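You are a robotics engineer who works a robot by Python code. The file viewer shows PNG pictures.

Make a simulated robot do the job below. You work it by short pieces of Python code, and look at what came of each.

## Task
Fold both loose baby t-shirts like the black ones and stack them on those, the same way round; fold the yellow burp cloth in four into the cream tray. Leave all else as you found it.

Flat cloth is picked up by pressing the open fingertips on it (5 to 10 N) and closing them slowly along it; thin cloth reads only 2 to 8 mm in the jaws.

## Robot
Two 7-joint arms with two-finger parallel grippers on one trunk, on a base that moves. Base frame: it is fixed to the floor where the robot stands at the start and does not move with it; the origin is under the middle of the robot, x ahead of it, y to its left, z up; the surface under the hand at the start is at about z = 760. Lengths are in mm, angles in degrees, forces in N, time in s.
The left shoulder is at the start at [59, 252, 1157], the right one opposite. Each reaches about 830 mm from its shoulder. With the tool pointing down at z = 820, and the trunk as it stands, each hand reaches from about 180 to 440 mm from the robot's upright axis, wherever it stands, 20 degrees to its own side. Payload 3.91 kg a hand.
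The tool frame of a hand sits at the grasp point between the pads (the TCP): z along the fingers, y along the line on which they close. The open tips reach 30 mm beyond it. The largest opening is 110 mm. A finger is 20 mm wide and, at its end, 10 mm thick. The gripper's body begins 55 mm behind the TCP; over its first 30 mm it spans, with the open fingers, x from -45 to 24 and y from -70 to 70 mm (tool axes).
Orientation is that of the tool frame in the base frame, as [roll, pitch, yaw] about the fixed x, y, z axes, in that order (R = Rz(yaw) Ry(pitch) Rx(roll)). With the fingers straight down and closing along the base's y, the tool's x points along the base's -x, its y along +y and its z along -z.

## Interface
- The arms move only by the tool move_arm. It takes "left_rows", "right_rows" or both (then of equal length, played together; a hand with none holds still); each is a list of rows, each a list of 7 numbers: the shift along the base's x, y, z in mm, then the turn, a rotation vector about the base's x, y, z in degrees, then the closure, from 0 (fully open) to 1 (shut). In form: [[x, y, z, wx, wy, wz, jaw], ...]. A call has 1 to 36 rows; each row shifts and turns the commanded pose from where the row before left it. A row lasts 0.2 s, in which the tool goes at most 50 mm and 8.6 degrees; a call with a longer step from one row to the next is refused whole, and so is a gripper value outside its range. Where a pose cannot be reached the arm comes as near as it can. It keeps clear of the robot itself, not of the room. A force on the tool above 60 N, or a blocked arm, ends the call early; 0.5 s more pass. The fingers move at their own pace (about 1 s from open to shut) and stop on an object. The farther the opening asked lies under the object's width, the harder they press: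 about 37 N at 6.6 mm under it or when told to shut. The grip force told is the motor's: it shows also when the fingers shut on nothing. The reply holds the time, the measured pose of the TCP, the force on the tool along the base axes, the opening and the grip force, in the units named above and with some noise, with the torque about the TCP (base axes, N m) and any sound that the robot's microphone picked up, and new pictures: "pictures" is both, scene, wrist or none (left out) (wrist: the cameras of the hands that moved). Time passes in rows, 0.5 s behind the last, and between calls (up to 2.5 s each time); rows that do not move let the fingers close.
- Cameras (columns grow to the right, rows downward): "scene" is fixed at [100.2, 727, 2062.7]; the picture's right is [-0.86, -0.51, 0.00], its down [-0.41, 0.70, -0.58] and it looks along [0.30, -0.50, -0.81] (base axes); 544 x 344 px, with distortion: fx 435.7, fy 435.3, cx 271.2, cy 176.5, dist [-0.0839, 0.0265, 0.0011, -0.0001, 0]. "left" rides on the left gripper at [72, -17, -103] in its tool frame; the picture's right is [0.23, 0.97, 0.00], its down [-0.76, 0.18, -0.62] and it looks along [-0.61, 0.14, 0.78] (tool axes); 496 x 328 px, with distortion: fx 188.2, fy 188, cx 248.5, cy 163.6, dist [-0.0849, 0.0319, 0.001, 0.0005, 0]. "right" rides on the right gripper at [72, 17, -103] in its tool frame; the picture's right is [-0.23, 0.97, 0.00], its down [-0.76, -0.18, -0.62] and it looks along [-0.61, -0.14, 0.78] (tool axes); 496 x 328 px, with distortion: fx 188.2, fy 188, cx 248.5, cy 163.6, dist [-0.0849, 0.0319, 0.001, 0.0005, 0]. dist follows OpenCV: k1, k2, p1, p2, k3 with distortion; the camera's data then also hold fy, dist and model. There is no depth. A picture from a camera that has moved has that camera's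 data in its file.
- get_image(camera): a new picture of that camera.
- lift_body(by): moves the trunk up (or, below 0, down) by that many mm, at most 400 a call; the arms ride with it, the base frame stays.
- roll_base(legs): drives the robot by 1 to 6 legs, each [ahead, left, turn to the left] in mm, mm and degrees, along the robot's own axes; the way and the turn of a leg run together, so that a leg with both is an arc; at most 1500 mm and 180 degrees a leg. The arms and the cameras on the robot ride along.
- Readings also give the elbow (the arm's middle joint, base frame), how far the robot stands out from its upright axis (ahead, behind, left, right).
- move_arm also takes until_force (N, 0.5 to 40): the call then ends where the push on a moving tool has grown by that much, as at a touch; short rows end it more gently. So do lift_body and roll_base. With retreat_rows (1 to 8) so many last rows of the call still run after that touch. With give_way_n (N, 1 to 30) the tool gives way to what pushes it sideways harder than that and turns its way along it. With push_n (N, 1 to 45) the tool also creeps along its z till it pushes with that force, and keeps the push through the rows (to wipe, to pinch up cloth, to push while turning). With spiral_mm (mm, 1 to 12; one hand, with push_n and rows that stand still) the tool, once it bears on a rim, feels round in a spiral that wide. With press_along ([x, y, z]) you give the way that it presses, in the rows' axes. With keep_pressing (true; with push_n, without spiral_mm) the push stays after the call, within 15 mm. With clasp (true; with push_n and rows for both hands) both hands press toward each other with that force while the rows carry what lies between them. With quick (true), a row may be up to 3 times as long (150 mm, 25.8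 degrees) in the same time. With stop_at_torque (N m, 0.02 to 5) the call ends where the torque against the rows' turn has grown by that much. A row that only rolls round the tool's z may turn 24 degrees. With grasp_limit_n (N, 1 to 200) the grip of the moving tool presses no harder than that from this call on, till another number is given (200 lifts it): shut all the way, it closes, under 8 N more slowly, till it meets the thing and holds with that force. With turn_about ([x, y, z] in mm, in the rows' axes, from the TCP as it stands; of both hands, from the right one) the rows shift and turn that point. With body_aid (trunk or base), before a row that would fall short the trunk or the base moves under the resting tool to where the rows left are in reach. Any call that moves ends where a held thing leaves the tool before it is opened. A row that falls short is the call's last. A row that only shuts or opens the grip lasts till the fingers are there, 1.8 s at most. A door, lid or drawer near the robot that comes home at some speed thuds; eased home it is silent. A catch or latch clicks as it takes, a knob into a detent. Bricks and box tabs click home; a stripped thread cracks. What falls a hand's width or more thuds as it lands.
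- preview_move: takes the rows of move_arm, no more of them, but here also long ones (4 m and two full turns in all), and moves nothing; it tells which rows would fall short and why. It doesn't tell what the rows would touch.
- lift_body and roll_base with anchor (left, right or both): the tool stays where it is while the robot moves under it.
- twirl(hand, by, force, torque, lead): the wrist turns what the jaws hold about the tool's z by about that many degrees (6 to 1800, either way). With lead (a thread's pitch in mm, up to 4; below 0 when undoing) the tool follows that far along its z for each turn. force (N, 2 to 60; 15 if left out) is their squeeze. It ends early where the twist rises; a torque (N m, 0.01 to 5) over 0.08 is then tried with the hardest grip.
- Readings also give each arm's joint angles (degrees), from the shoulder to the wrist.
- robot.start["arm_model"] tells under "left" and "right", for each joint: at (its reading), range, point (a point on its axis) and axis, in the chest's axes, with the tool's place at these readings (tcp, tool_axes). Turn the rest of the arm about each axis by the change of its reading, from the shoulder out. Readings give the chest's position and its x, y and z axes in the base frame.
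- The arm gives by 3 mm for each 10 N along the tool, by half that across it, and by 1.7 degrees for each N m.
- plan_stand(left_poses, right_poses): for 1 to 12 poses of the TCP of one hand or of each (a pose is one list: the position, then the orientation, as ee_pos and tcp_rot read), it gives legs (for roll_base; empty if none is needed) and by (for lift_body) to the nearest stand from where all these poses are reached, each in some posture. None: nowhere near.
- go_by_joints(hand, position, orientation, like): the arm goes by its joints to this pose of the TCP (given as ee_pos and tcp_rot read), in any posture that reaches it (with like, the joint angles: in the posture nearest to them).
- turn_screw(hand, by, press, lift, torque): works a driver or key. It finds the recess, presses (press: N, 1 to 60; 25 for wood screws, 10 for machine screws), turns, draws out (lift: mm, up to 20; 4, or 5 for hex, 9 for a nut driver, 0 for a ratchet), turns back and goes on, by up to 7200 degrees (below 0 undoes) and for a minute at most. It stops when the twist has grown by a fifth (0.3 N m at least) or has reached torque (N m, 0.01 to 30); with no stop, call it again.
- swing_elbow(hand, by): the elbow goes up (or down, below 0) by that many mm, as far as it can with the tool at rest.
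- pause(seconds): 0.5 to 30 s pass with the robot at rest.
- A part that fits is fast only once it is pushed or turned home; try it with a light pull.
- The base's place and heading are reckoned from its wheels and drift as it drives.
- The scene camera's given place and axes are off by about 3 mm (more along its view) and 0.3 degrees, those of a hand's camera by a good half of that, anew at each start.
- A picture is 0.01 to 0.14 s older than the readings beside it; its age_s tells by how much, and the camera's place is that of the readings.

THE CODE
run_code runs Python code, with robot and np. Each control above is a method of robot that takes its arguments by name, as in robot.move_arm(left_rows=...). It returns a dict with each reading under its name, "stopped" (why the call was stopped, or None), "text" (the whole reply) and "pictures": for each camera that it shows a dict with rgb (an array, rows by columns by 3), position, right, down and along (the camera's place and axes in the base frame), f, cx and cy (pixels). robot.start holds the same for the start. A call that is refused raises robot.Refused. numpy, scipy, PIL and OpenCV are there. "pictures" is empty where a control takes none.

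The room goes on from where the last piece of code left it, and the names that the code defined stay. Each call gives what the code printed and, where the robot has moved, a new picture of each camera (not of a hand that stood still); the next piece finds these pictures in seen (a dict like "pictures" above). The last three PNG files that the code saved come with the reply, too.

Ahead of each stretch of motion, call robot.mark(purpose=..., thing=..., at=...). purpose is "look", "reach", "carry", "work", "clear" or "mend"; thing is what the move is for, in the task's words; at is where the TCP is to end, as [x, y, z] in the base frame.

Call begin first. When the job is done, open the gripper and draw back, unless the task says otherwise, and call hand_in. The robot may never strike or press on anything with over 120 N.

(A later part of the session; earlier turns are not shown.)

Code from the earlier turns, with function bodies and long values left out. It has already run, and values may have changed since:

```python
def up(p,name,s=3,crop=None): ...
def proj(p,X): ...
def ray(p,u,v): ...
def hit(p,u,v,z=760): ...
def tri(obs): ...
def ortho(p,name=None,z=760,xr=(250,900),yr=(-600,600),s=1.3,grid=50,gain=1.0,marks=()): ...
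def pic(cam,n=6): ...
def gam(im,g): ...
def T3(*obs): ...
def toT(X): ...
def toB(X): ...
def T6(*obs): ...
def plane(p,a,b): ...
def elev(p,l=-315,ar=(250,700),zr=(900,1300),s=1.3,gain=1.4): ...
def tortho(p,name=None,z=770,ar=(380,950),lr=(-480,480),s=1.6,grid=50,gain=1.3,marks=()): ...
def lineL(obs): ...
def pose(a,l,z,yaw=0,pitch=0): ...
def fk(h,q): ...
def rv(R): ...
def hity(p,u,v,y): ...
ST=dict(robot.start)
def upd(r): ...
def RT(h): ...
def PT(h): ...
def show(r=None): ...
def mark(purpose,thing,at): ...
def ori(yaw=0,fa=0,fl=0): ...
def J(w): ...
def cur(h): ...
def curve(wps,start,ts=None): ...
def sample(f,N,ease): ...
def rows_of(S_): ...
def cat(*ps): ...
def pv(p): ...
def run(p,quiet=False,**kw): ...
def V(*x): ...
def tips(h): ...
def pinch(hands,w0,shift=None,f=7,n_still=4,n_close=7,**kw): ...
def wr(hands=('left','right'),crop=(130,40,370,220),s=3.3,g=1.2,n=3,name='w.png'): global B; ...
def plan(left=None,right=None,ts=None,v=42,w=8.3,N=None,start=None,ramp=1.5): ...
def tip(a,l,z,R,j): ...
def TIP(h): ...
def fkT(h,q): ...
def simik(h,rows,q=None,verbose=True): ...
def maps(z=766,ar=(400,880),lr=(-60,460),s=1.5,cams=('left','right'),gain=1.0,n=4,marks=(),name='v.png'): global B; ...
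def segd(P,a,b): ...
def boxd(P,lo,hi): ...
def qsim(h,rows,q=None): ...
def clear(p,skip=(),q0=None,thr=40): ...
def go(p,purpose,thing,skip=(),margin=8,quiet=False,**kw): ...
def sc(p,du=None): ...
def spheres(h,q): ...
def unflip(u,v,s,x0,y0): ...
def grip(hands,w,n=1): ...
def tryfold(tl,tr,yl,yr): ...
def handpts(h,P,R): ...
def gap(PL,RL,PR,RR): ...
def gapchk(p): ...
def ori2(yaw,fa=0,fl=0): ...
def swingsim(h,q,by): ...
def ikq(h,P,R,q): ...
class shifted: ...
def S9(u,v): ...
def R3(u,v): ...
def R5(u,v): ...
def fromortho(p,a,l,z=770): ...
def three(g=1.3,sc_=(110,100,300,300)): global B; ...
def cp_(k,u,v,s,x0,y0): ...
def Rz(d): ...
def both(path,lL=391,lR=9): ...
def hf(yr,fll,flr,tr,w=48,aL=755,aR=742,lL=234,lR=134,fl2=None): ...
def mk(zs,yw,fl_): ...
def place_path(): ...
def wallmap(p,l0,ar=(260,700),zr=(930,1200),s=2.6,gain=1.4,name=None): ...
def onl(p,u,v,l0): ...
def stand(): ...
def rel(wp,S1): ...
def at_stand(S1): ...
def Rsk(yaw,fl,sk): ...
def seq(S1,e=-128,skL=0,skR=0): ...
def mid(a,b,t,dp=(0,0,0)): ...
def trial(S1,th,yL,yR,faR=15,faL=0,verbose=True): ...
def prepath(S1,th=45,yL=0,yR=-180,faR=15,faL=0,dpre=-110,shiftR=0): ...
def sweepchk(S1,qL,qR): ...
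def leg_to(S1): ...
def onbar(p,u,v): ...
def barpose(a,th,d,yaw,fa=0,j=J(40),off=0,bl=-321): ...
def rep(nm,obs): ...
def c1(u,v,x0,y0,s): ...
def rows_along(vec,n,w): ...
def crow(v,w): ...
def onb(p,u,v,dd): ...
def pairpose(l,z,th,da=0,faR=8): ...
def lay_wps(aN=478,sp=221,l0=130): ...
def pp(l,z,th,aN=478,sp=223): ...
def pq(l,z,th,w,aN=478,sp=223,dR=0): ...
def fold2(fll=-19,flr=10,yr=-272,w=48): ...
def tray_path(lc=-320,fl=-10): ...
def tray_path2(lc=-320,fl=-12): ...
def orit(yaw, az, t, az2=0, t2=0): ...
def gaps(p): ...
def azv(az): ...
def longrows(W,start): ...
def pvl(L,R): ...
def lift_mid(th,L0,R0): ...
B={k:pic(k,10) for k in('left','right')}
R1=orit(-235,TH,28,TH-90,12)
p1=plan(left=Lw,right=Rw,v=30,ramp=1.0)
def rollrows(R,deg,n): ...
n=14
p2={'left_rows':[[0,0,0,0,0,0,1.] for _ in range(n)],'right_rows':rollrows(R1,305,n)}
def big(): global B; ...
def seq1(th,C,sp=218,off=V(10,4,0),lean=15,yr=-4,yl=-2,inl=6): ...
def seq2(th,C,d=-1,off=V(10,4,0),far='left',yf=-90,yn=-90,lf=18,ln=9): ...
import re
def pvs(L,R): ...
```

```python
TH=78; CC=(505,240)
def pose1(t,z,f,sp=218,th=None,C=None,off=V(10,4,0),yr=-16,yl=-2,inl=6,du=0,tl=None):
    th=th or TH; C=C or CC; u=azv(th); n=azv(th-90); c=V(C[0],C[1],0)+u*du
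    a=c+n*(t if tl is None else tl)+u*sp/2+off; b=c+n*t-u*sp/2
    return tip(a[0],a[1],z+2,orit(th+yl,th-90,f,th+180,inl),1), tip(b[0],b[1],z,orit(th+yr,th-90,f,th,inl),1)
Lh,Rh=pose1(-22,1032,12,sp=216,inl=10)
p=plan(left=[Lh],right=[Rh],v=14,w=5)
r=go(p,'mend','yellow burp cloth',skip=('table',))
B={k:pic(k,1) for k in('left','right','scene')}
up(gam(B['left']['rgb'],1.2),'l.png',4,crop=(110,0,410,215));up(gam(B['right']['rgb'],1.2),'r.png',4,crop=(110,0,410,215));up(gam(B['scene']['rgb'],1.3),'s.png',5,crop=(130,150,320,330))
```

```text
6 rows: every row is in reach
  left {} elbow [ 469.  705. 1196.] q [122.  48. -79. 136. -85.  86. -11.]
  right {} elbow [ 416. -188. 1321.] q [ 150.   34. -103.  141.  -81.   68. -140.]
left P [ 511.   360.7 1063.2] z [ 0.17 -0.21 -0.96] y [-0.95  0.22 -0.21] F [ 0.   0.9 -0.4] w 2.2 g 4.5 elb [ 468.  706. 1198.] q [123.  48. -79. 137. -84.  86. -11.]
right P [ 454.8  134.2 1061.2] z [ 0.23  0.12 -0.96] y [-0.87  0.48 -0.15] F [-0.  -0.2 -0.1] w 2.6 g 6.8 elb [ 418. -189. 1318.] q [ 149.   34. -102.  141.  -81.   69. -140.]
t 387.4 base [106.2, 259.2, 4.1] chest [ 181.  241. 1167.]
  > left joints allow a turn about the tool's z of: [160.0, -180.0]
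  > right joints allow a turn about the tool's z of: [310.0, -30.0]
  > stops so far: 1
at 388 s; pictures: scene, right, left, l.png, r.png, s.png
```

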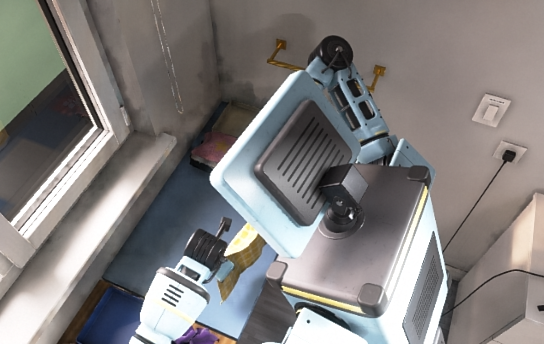

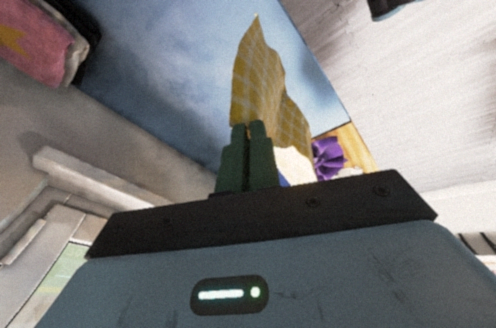

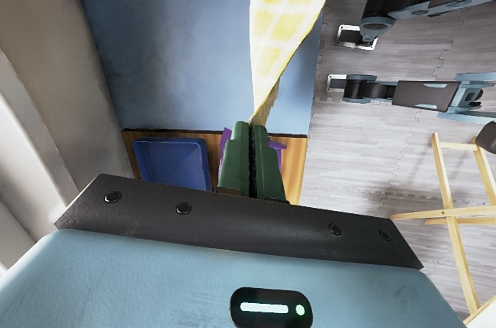

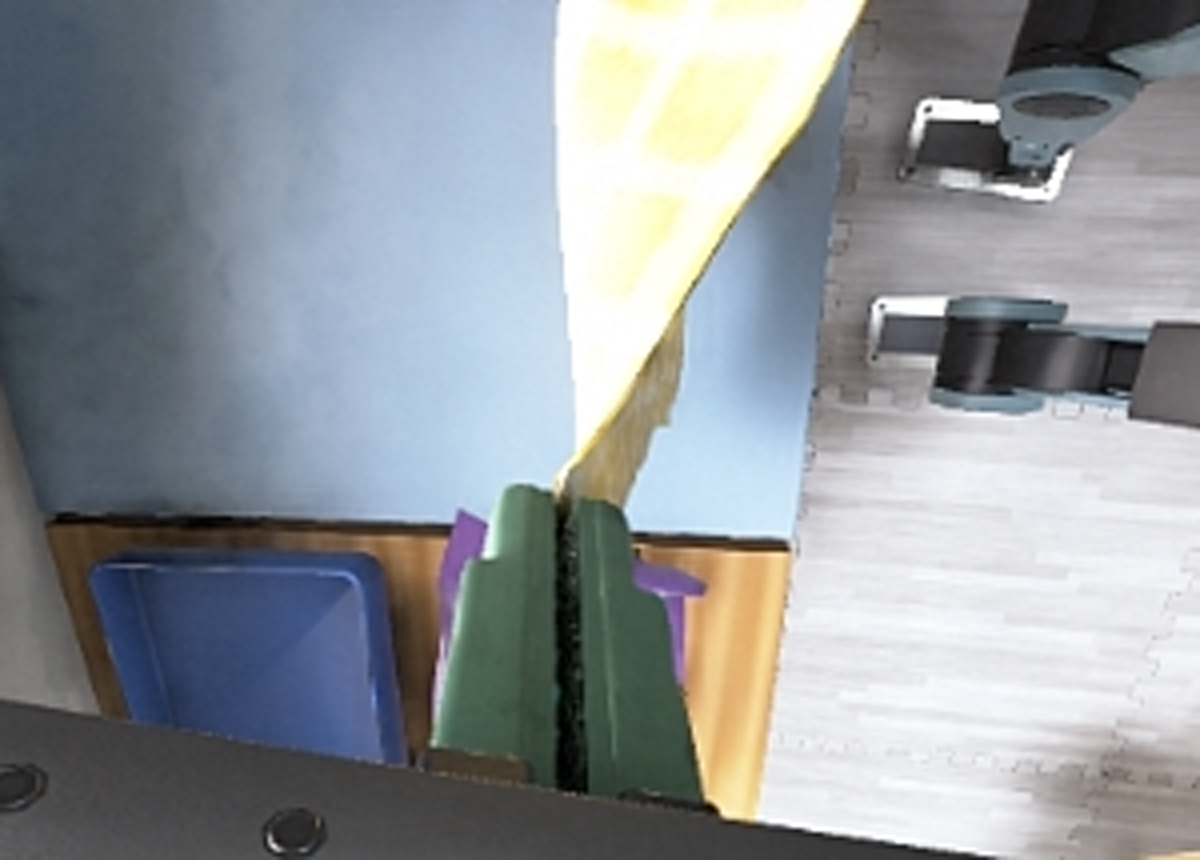

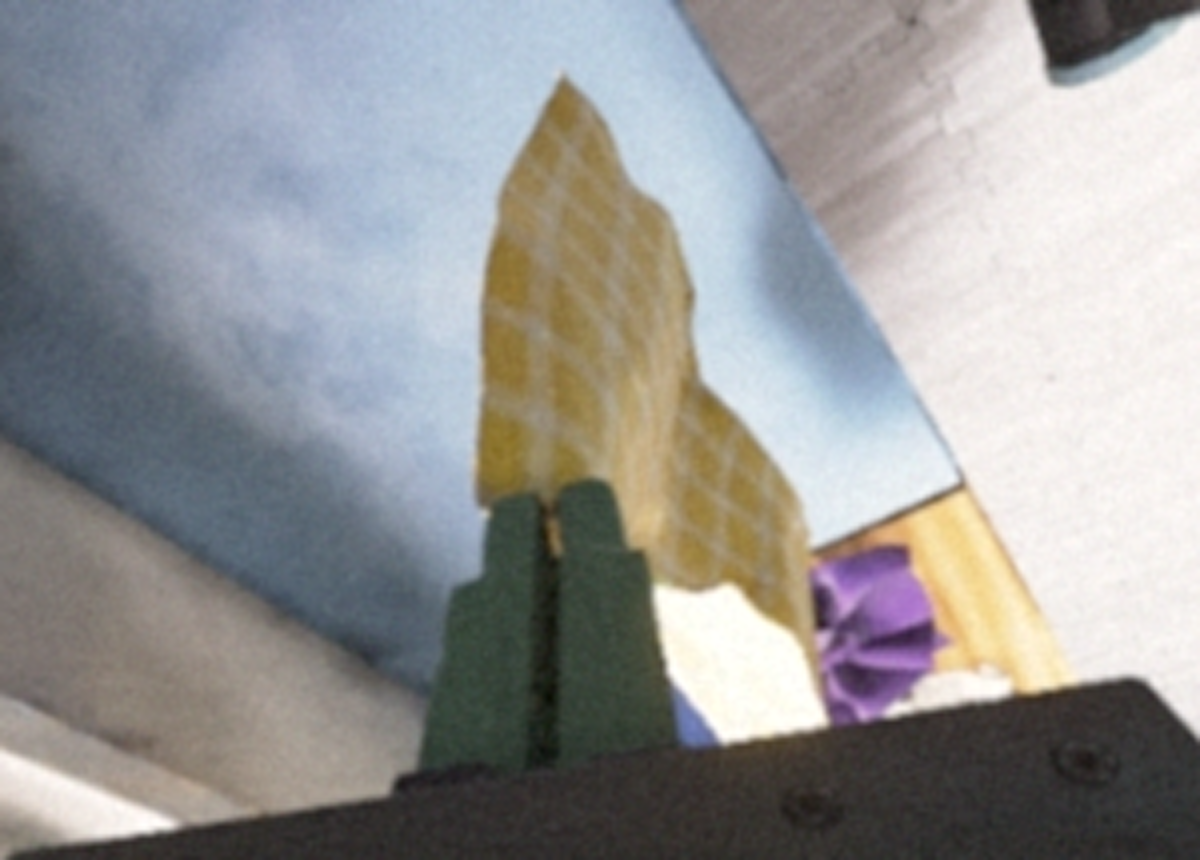

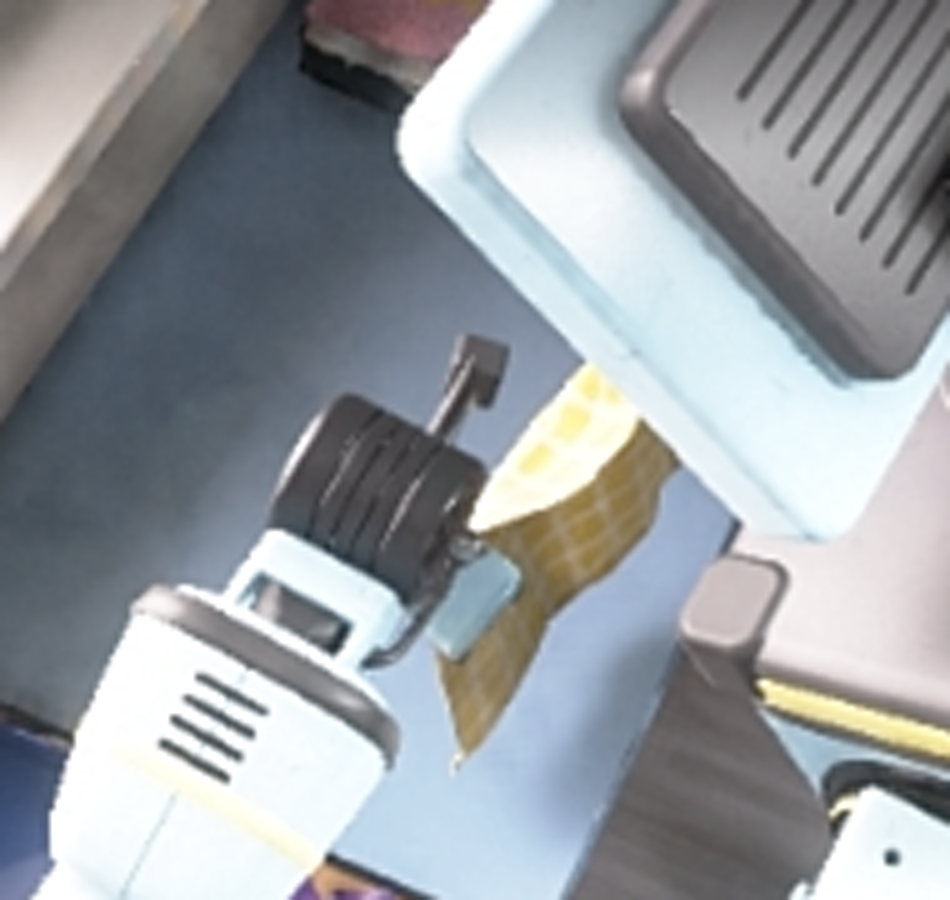

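```python
B={k:pic(k,1) for k in('left','right','scene')}
X,e=tri([(B['left'],277,106),(sc(B['scene']),221.3,303.6)]); print('lower left corner',toT(X).round(),e)
print('lower right',[toT(hit(B['right'],251,18.5,z)).round().tolist() for z in(770,785,800)])
# top edge: points in left picture against the scene's line
es=[(225,256),(233,253.5),(240,250),(247,245.5),(253,240),(257,235)]
for (u,v) in[(268,100),(284,72),(296,52),(311,28),(326,1)]:
    best=min((tri([(B['left'],u,v),(sc(B['scene']),a+(c-a)*t,b+(d-b)*t)])[1][0],tuple(toT(tri([(B['left'],u,v),(sc(B['scene']),a+(c-a)*t,b+(d-b)*t)])[0]).round())) for (a,b),(c,d) in zip(es[:-1],es[1:]) for t in np.linspace(0,1,8))
    print(u,v,best)
print(TIP('left').round(),TIP('right').round(),ST['time'])
up(gam(B['left']['rgb'],0.8),'l.png',6,crop=(200,0,380,160));up(gam(B['scene']['rgb'],1.0),'s.png',10,crop=(200,210,290,315))
```

```text
lower left corner [500. 366. 823.] [1.3, 1.3]
lower right [[469.0, 115.0, 770.0], [465.0, 113.0, 785.0], [462.0, 111.0, 800.0]]
268 100 (5.5, (np.float64(494.0), np.float64(322.0), np.float64(1063.0)))
284 72 (0.5, (np.float64(490.0), np.float64(309.0), np.float64(1043.0)))
296 52 (0.1, (np.float64(484.0), np.float64(296.0), np.float64(1034.0)))
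311 28 (0.6, (np.float64(475.0), np.float64(282.0), np.float64(1028.0)))
326 1 (0.3, (np.float64(467.0), np.float64(266.0), np.float64(1023.0)))
[ 516.  354. 1034.] [ 462.  138. 1032.] 387.4
at 389 s; pictures: l.png, s.png
```

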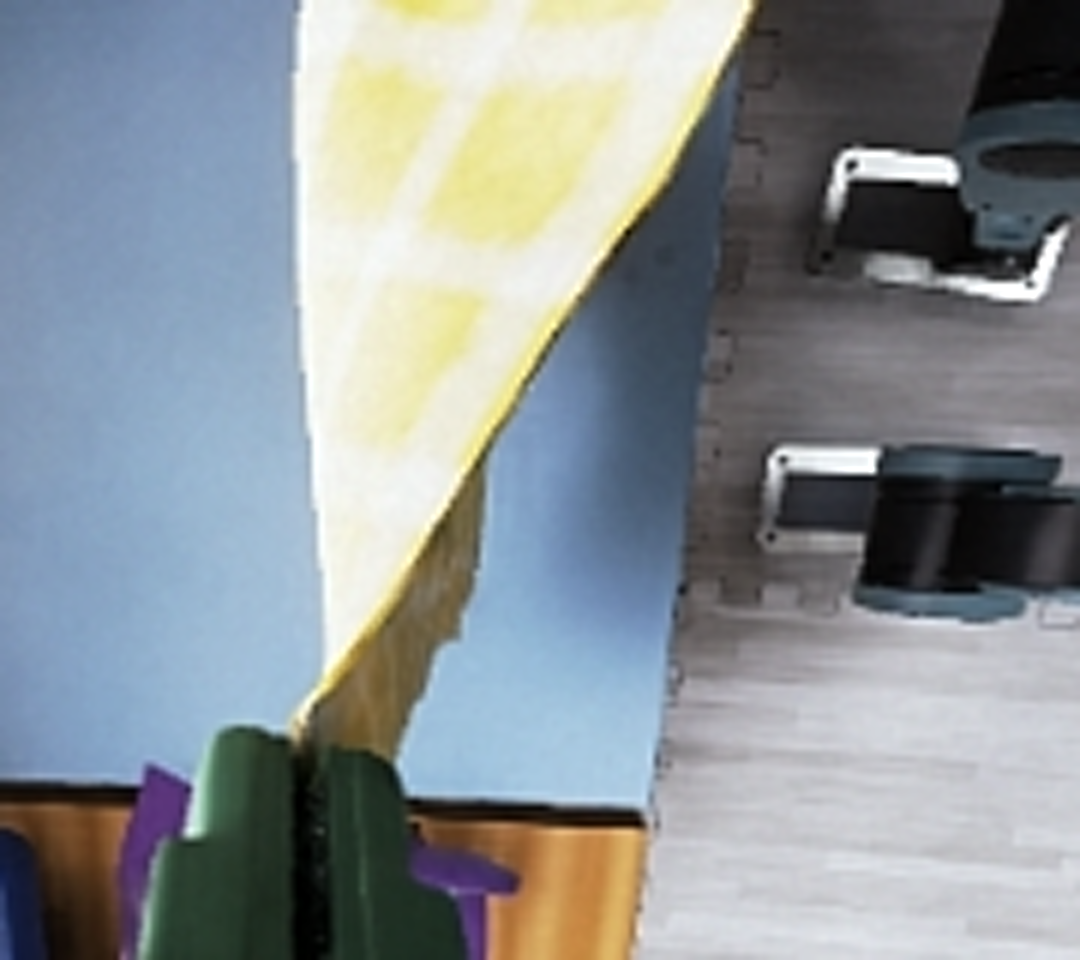

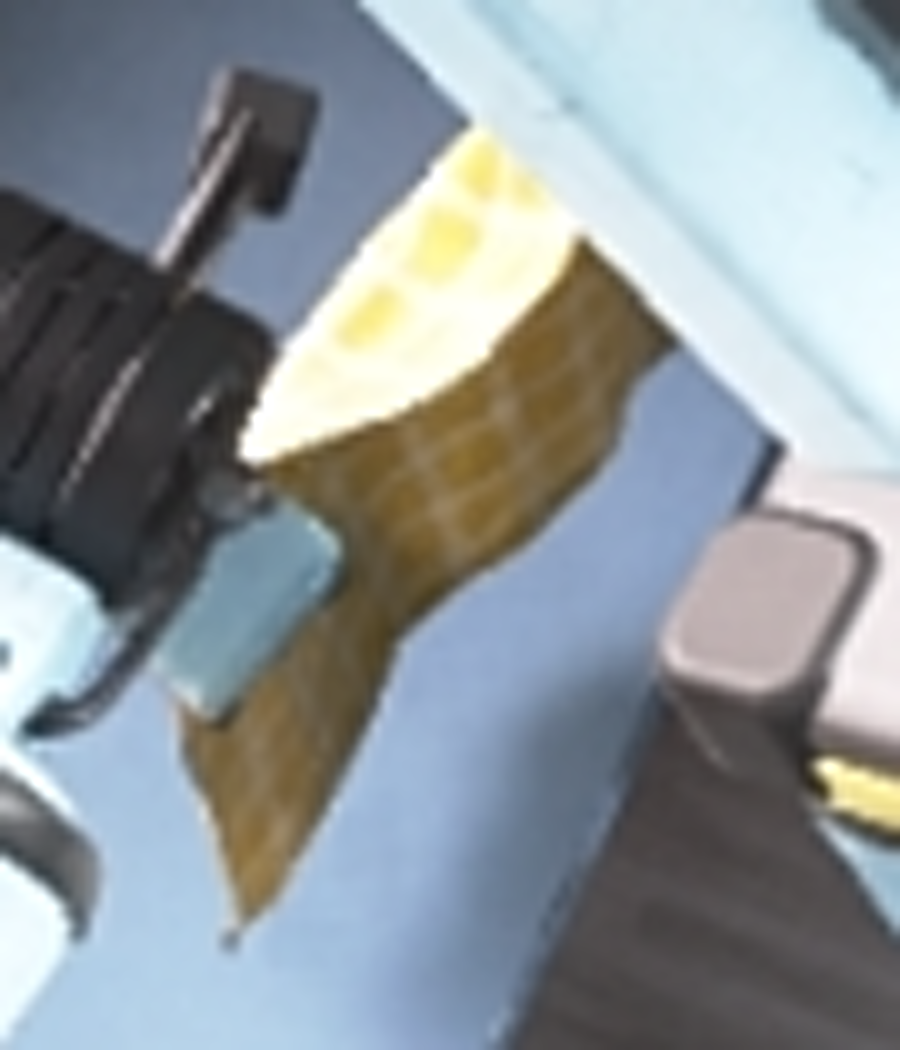

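```python
W=[pose1(-2,992,10,sp=222,inl=9),pose1(48,958,6,sp=223,inl=8),pose1(98,915,2,sp=223,inl=7),pose1(143,866,0,sp=223,inl=6)]
p=plan(left=[w[0] for w in W],right=[w[1] for w in W],v=20,w=6)
r=go(p,'work','yellow burp cloth',skip=('table',))
maps(z=761,ar=(400,740),lr=(60,430),s=2.2,cams=('left','right'),n=2)
B['scene']=pic('scene',3); up(gam(B['scene']['rgb'],1.3),'s.png',6,crop=(150,170,310,320))
```

```text
14 rows: right hand would fall short: row 13, 14 (row 13: joint 7 at its end (1 is at the shoulder); short by 15.0 mm and 1.0 degrees; another posture of the arm reaches the last pose; with body_aid the robot looks for a place from which the rows are in reach)
  left {} elbow [ 525.  609. 1119.] q [107.  29. -92.  90. -93.  80. -40.]
  right {} elbow [ 475. -171. 1198.] q [ 125.   30. -116.  102.  -84.   62. -176.]
NOT RUN
at 389 s; pictures: scene, v.png, s.png
```

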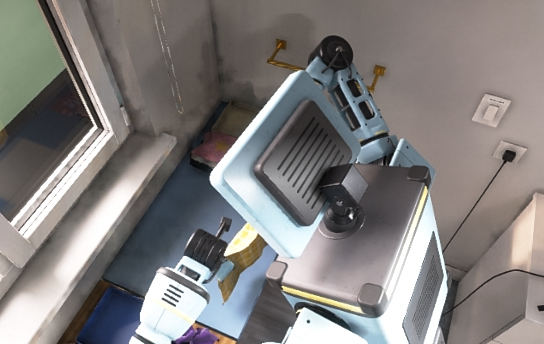

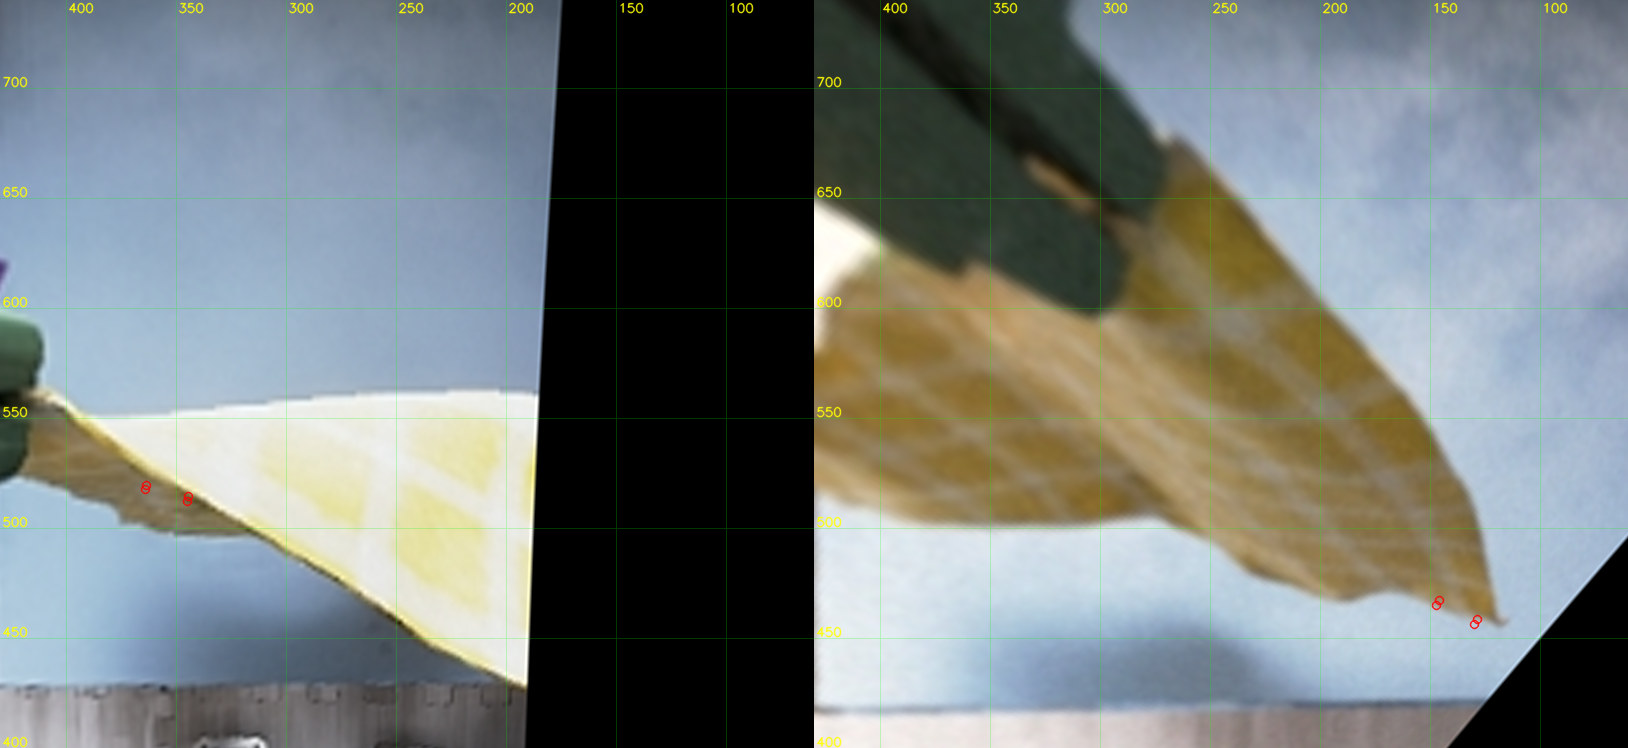

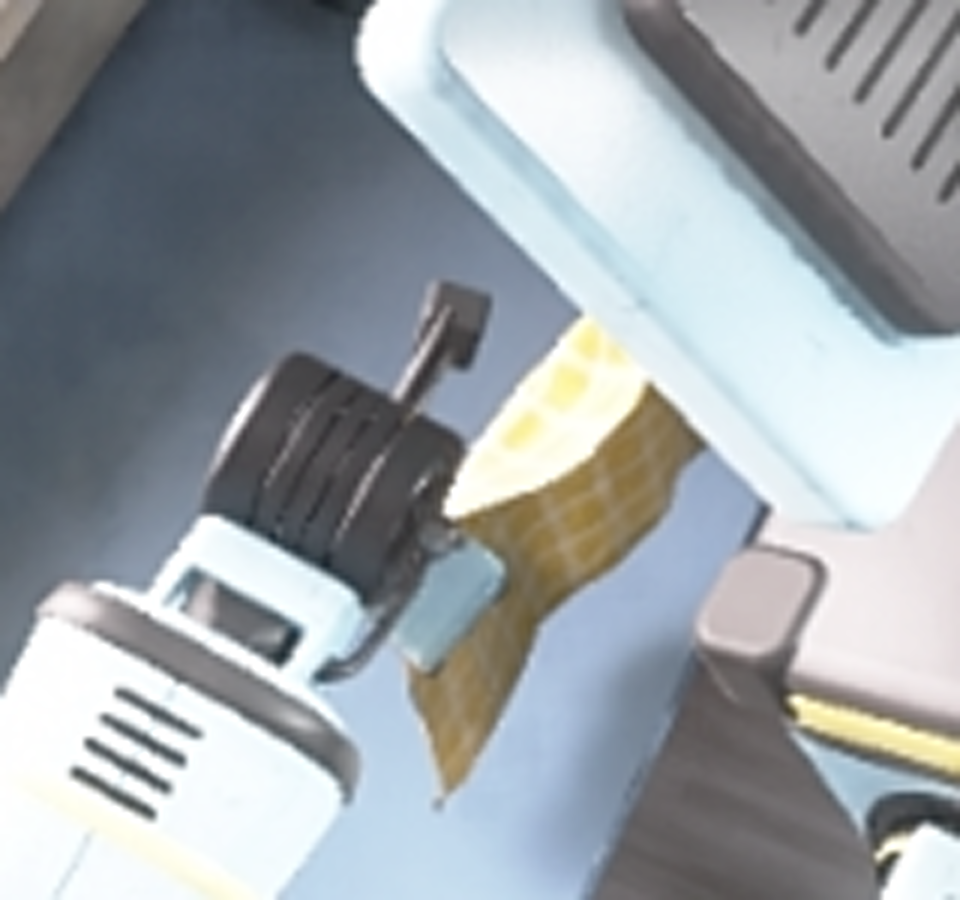

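```python
W=[pose1(-2,992,10,sp=222,inl=9,yr=-16),pose1(48,958,7,sp=223,inl=8,yr=-19),pose1(98,915,4,sp=223,inl=7,yr=-23),pose1(143,866,3,sp=223,inl=6,yr=-27)]
p=plan(left=[w[0] for w in W],right=[w[1] for w in W],v=20,w=6)
r=go(p,'work','yellow burp cloth',skip=('table',))
maps(z=761,ar=(400,740),lr=(60,430),s=2.2,cams=('left','right'),n=2)
B['scene']=pic('scene',3); up(gam(B['scene']['rgb'],1.3),'s.png',6,crop=(150,170,310,320))
```

```text
14 rows: every row is in reach
  left {} elbow [ 522.  616. 1118.] q [107.  30. -92.  93. -96.  78. -38.]
  right {} elbow [ 474. -172. 1202.] q [ 125.   30. -117.  105.  -88.   61. -161.]
left P [676.9 326.8 897.8] z [ 0.03 -0.11 -0.99] y [-0.97  0.24 -0.05] F [0.4 0.7 0.1] w 2.2 g 5.3 elb [ 522.  615. 1118.] q [107.  30. -92.  92. -96.  78. -38.]
right P [618.4  99.  895.5] z [ 0.07  0.09 -0.99] y [-0.78  0.63 -0.  ] F [0. 0. 0.] w 2.6 g 7.6 elb [ 474. -170. 1205.] q [ 126.   30. -117.  105.  -88.   60. -161.]
t 392.6 base [106.1, 259.2, 4.1] chest [ 180.  242. 1169.]
  > left joints allow a turn about the tool's z of: [130.0, -210.0]
  > right joints allow a turn about the tool's z of: [340.0, -10.0]
  > stops so far: 1
at 393 s; pictures: scene, right, left, v.png, s.png
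```

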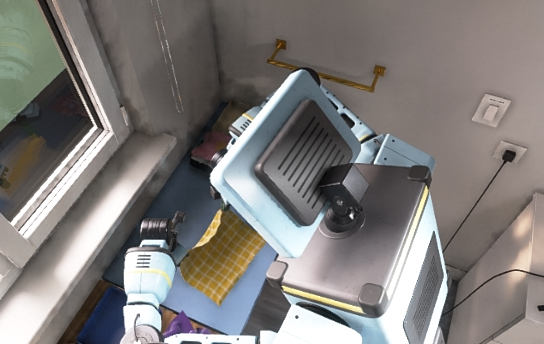

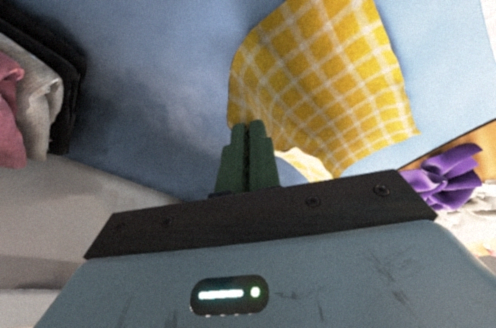

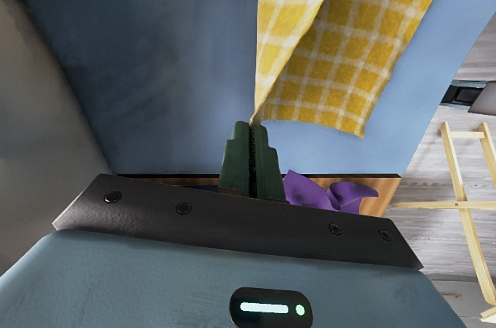

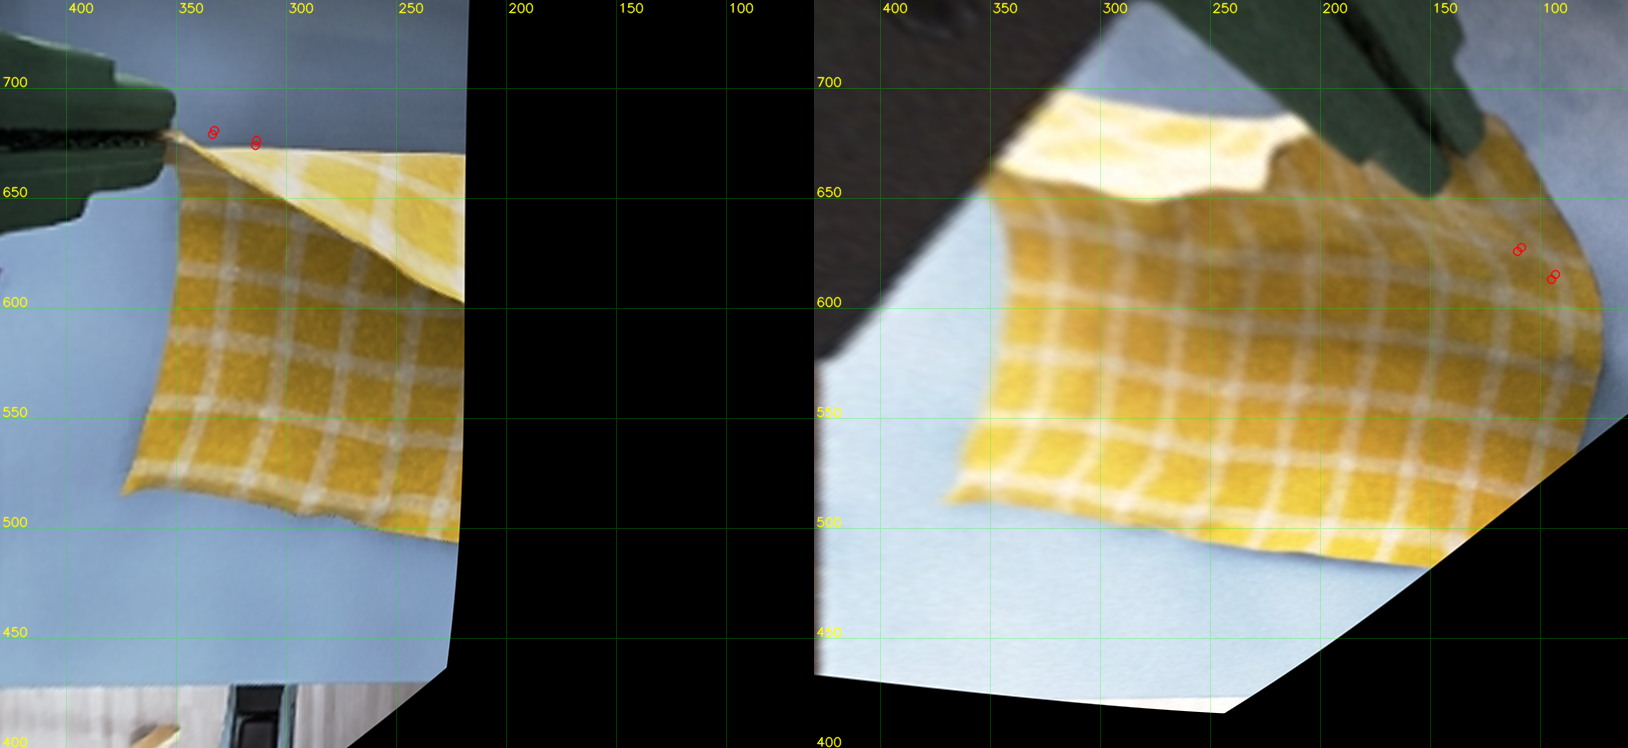

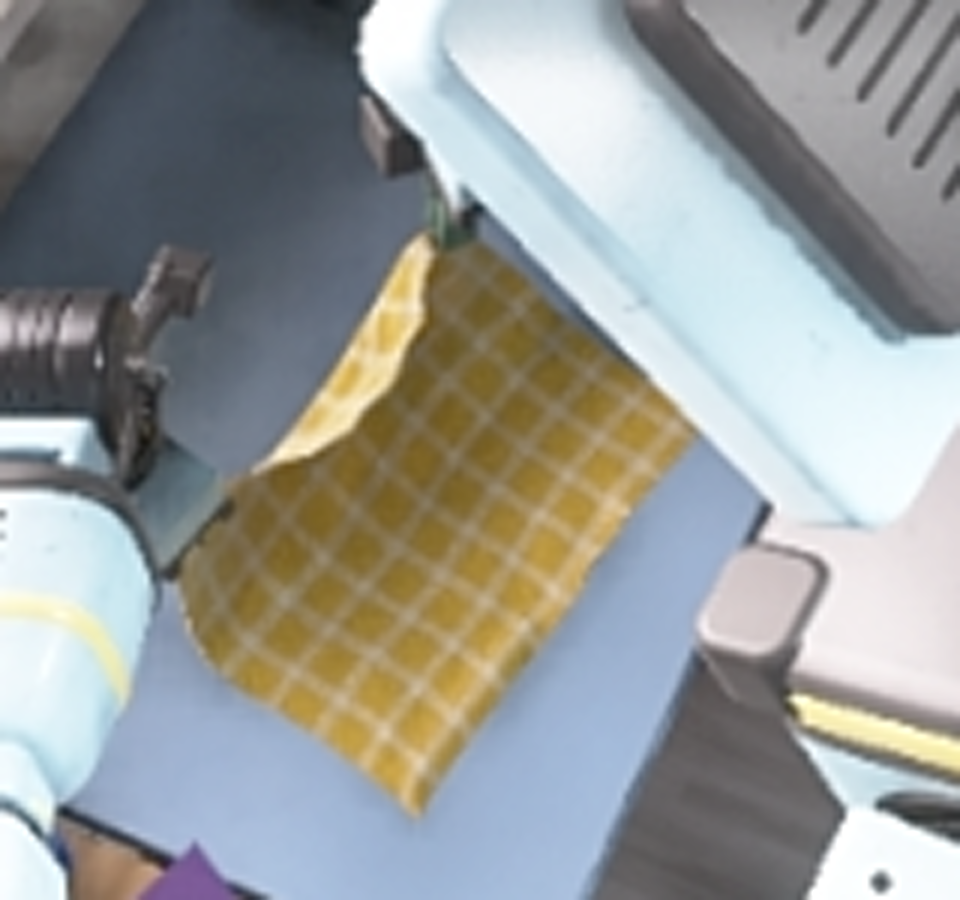

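```python
EL=V(517,358,0); ER=V(481,127.5,0); nn=azv(-12)
def poseE(t,z,f,yr,inl=6,yl=77):
    a=EL+nn*t; b=ER+nn*t
    return tip(a[0],a[1],z+2,orit(yl,-12,f,258,inl),1), tip(b[0],b[1],z,orit(yr,-12,f,78,inl),1)
W=[poseE(102,858,7,55),poseE(62,828,12,62),poseE(42,800,15,68)]
p=plan(left=[w[0] for w in W],right=[w[1] for w in W],v=20,w=6)
r=go(p,'work','yellow burp cloth',skip=('table',))
maps(z=761,ar=(420,700),lr=(50,410),s=2.3,cams=('left','right'),n=3)
B['scene']=pic('scene',3); up(gam(B['scene']['rgb'],1.3),'s.png',6,crop=(150,170,310,320))
```

```text
10 rows: every row is in reach
  left {} elbow [ 475.  684. 1078.] q [  97.   43. -100.  126. -127.   71.  -10.]
  right {} elbow [ 486. -151. 1176.] q [ 121.   26. -127.  127. -126.   61. -137.]
left P [551.  353.4 830.7] z [ 0.23 -0.16 -0.96] y [-0.94  0.21 -0.26] F [-0.1  1.  -0.4] w 2.2 g 5.4 elb [ 476.  683. 1079.] q [  98.   43. -101.  126. -127.   71.  -10.]
right P [514.3 117.6 828.8] z [ 0.27  0.05 -0.96] y [-0.89  0.39 -0.23] F [ 0.2 -0.3  0.1] w 2.6 g 7.1 elb [ 486. -153. 1174.] q [ 121.   26. -127.  128. -126.   62. -137.]
t 395.2 base [106.1, 259.3, 4.1] chest [ 181.  242. 1167.]
  > left joints allow a turn about the tool's z of: [190.0, -230.0]
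  > right joints allow a turn about the tool's z of: [360.0, -50.0]
  > stops so far: 1
at 395 s; pictures: scene, right, left, v.png, s.png
```

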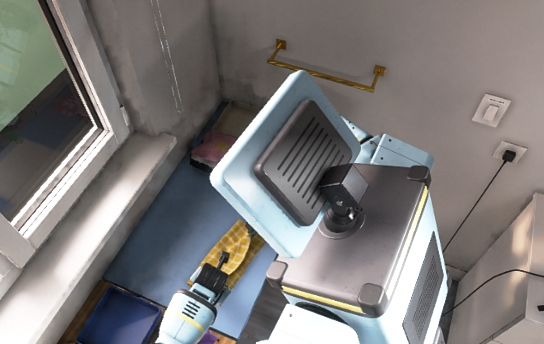

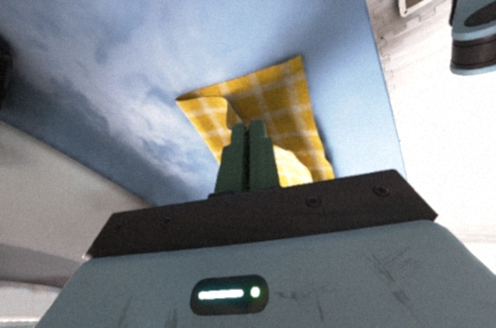

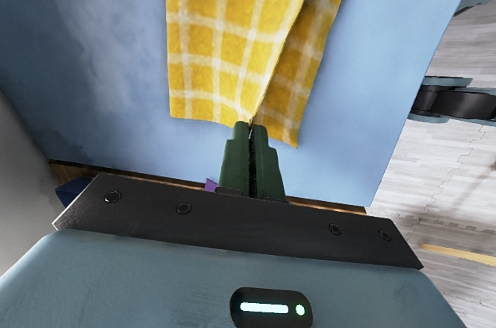

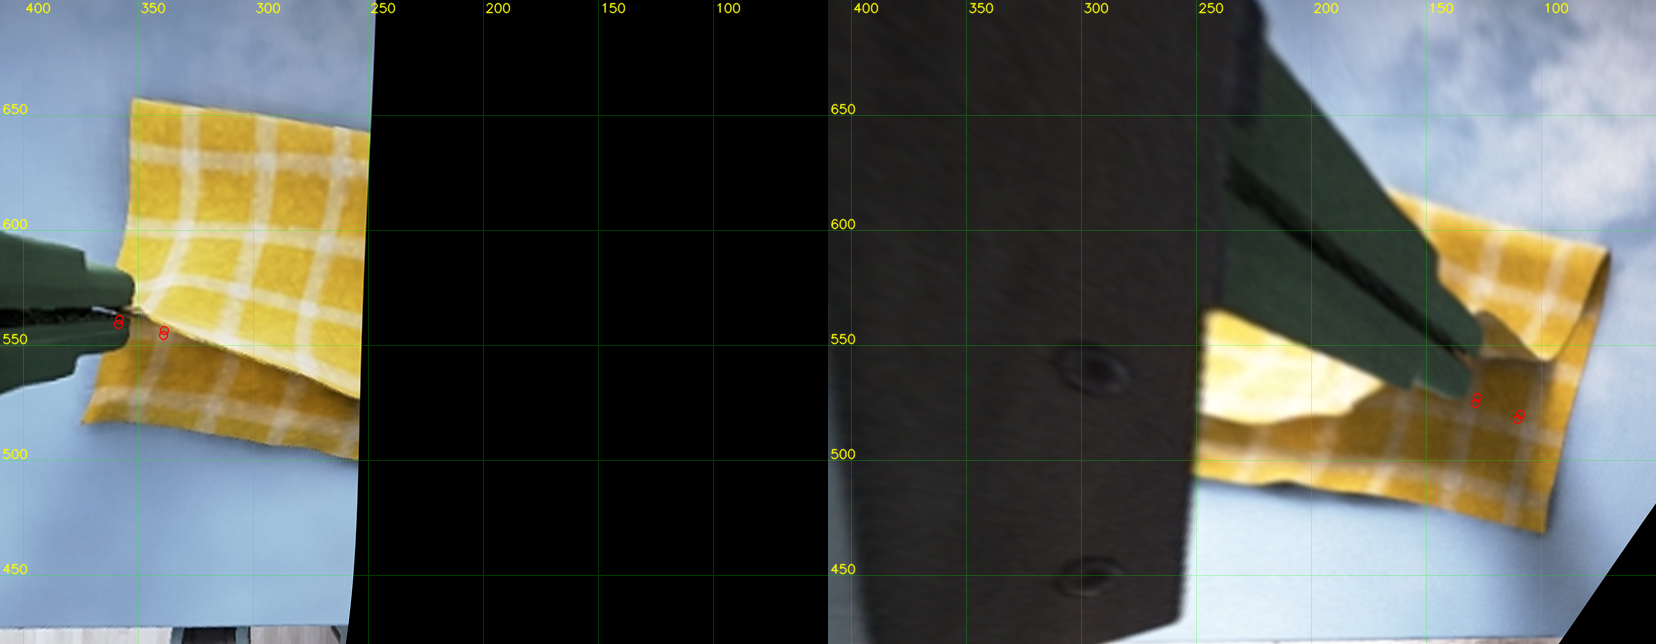

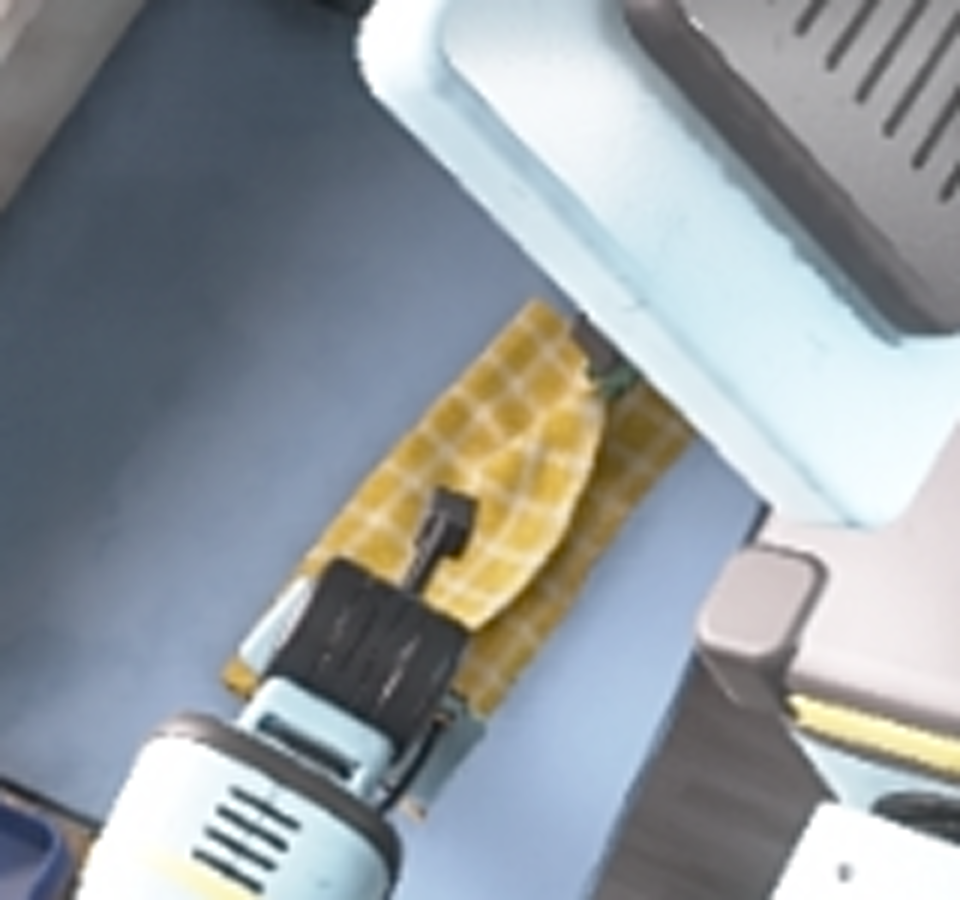

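```python
EL=V(517,358,0); ER=V(473,117.5,0); uu=azv(78)
W=[poseE(28,781,17,72,inl=8),poseE(16,770,17,74,inl=8)]
def sh(w,d,j): return (w[0]+d,w[1],j)
Lw=[w[0] for w in W]; Rw=[w[1] for w in W]
p=plan(left=Lw,right=Rw,v=12,w=5)
rowsL=[crow(-nn*4,8),crow(-nn*4,16),crow(-nn*4,22),crow(-nn*9+uu*2,22),crow(-nn*10+uu*3,22),crow(-nn*9+uu*3+V(0,0,6),22),crow(-nn*4+V(0,0,20),22),crow(V(0,0,18),22)]
rowsR=[crow(-nn*4,8),crow(-nn*4,16),crow(-nn*4,22),crow(-nn*9-uu*3,22),crow(-nn*10-uu*4,22),crow(-nn*9-uu*3+V(0,0,6),22),crow(-nn*4+V(0,0,20),22),crow(V(0,0,18),22)]
p=cat(p,{'left_rows':rowsL,'right_rows':rowsR})
r=go(p,'work','yellow burp cloth',skip=('table',))
maps(z=763,ar=(420,700),lr=(50,410),s=2.3,cams=('left','right'),n=3)
B['scene']=pic('scene',3); up(gam(B['scene']['rgb'],1.3),'s.png',6,crop=(150,170,310,320))
```

```text
14 rows: every row is in reach
  left {} elbow [ 445.  719. 1076.] q [  95.   51. -102.  141. -136.   74.   -3.]
  right {} elbow [ 485. -156. 1161.] q [ 118.   26. -129.  143. -138.   72. -128.]
left P [482.8 377.9 843.7] z [ 0.27 -0.19 -0.94] y [-0.93  0.19 -0.3 ] F [ 0.1  0.6 -0.3] w 22.6 g 0.1 elb [ 444.  720. 1074.] q [  95.   51. -102.  142. -137.   74.   -2.]
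right P [433.5 110.6 842.8] z [ 0.31  0.08 -0.95] y [-0.92  0.28 -0.28] F [-0.2 -0.3 -0.3] w 22.2 g 0.1 elb [ 479. -166. 1147.] q [ 116.   28. -126.  144. -139.   74. -131.]
t 398.5 base [106.1, 259.3, 4.1] chest [ 181.  242. 1167.]
  > left joints allow a turn about the tool's z of: [200.0, -230.0]
  > right joints allow a turn about the tool's z of: [360.0, -70.0]
  > stops so far: 1
at 399 s; pictures: scene, right, left, v.png, s.png
```

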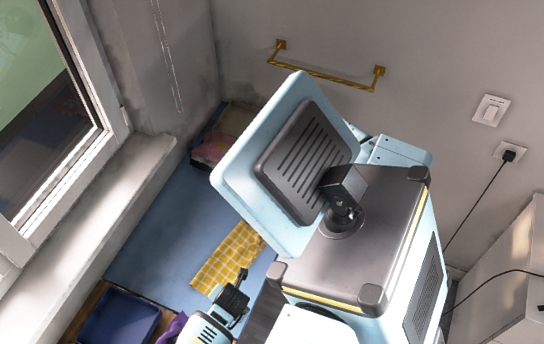

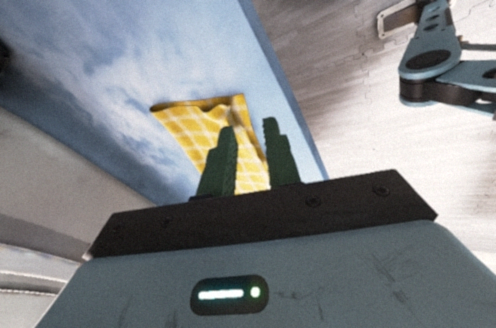

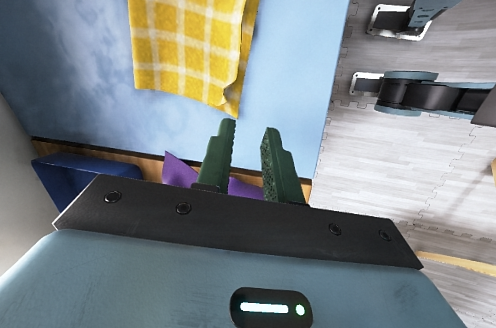

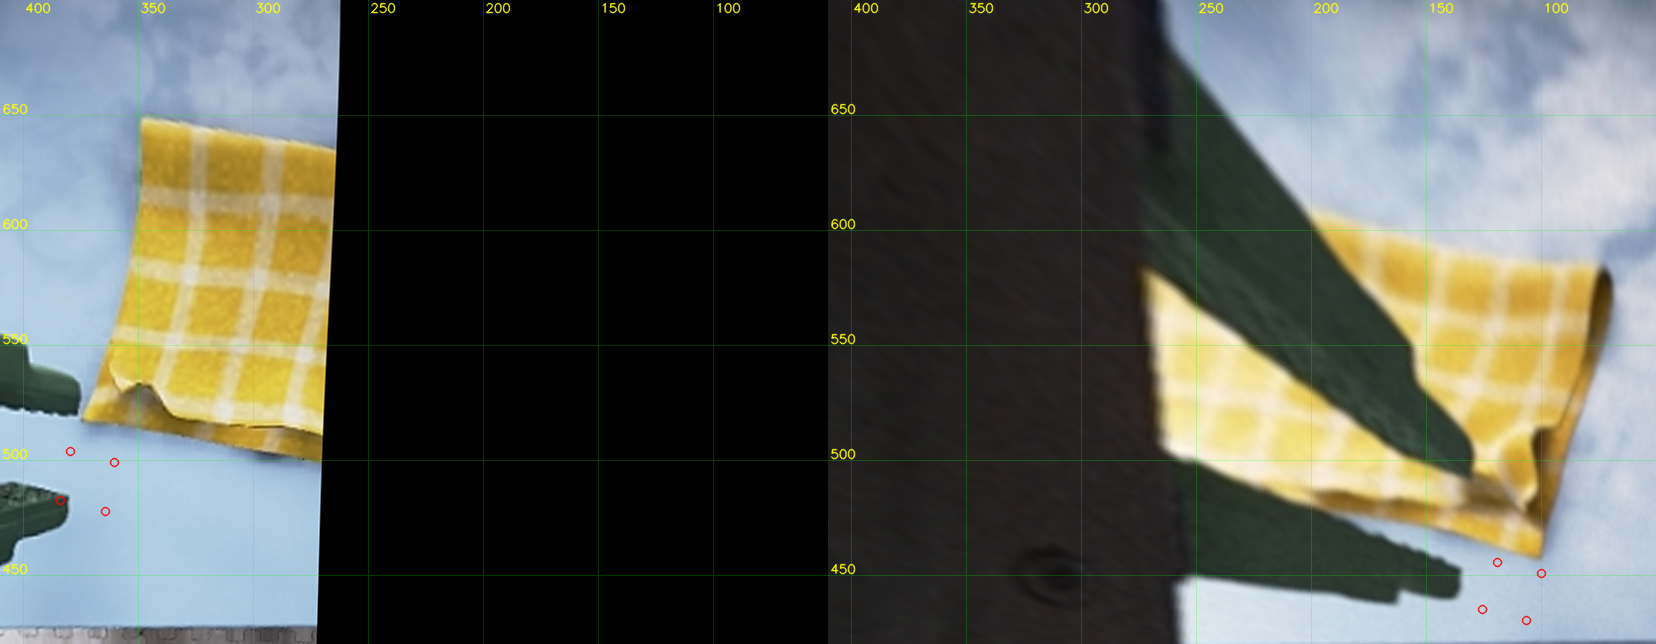

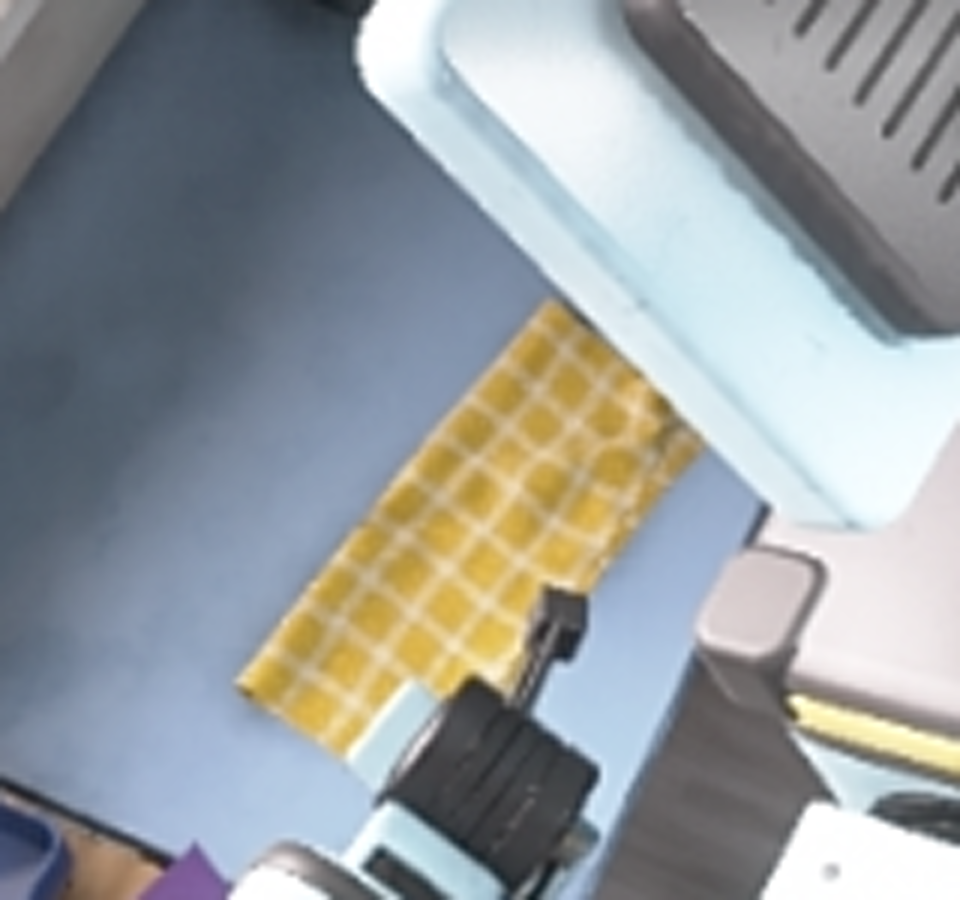

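```python
B={k:pic(k,8) for k in('left','right')}
up(gam(B['left']['rgb'],0.9),'l.png',8,crop=(120,10,270,130));up(gam(B['right']['rgb'],0.9),'r.png',9,crop=(140,80,280,195))
for k in B: print(k,toT(B[k]['position']).round())
```

```text
left [454. 325. 956.]
right [367.  38. 924.]
at 399 s; pictures: l.png, r.png
```

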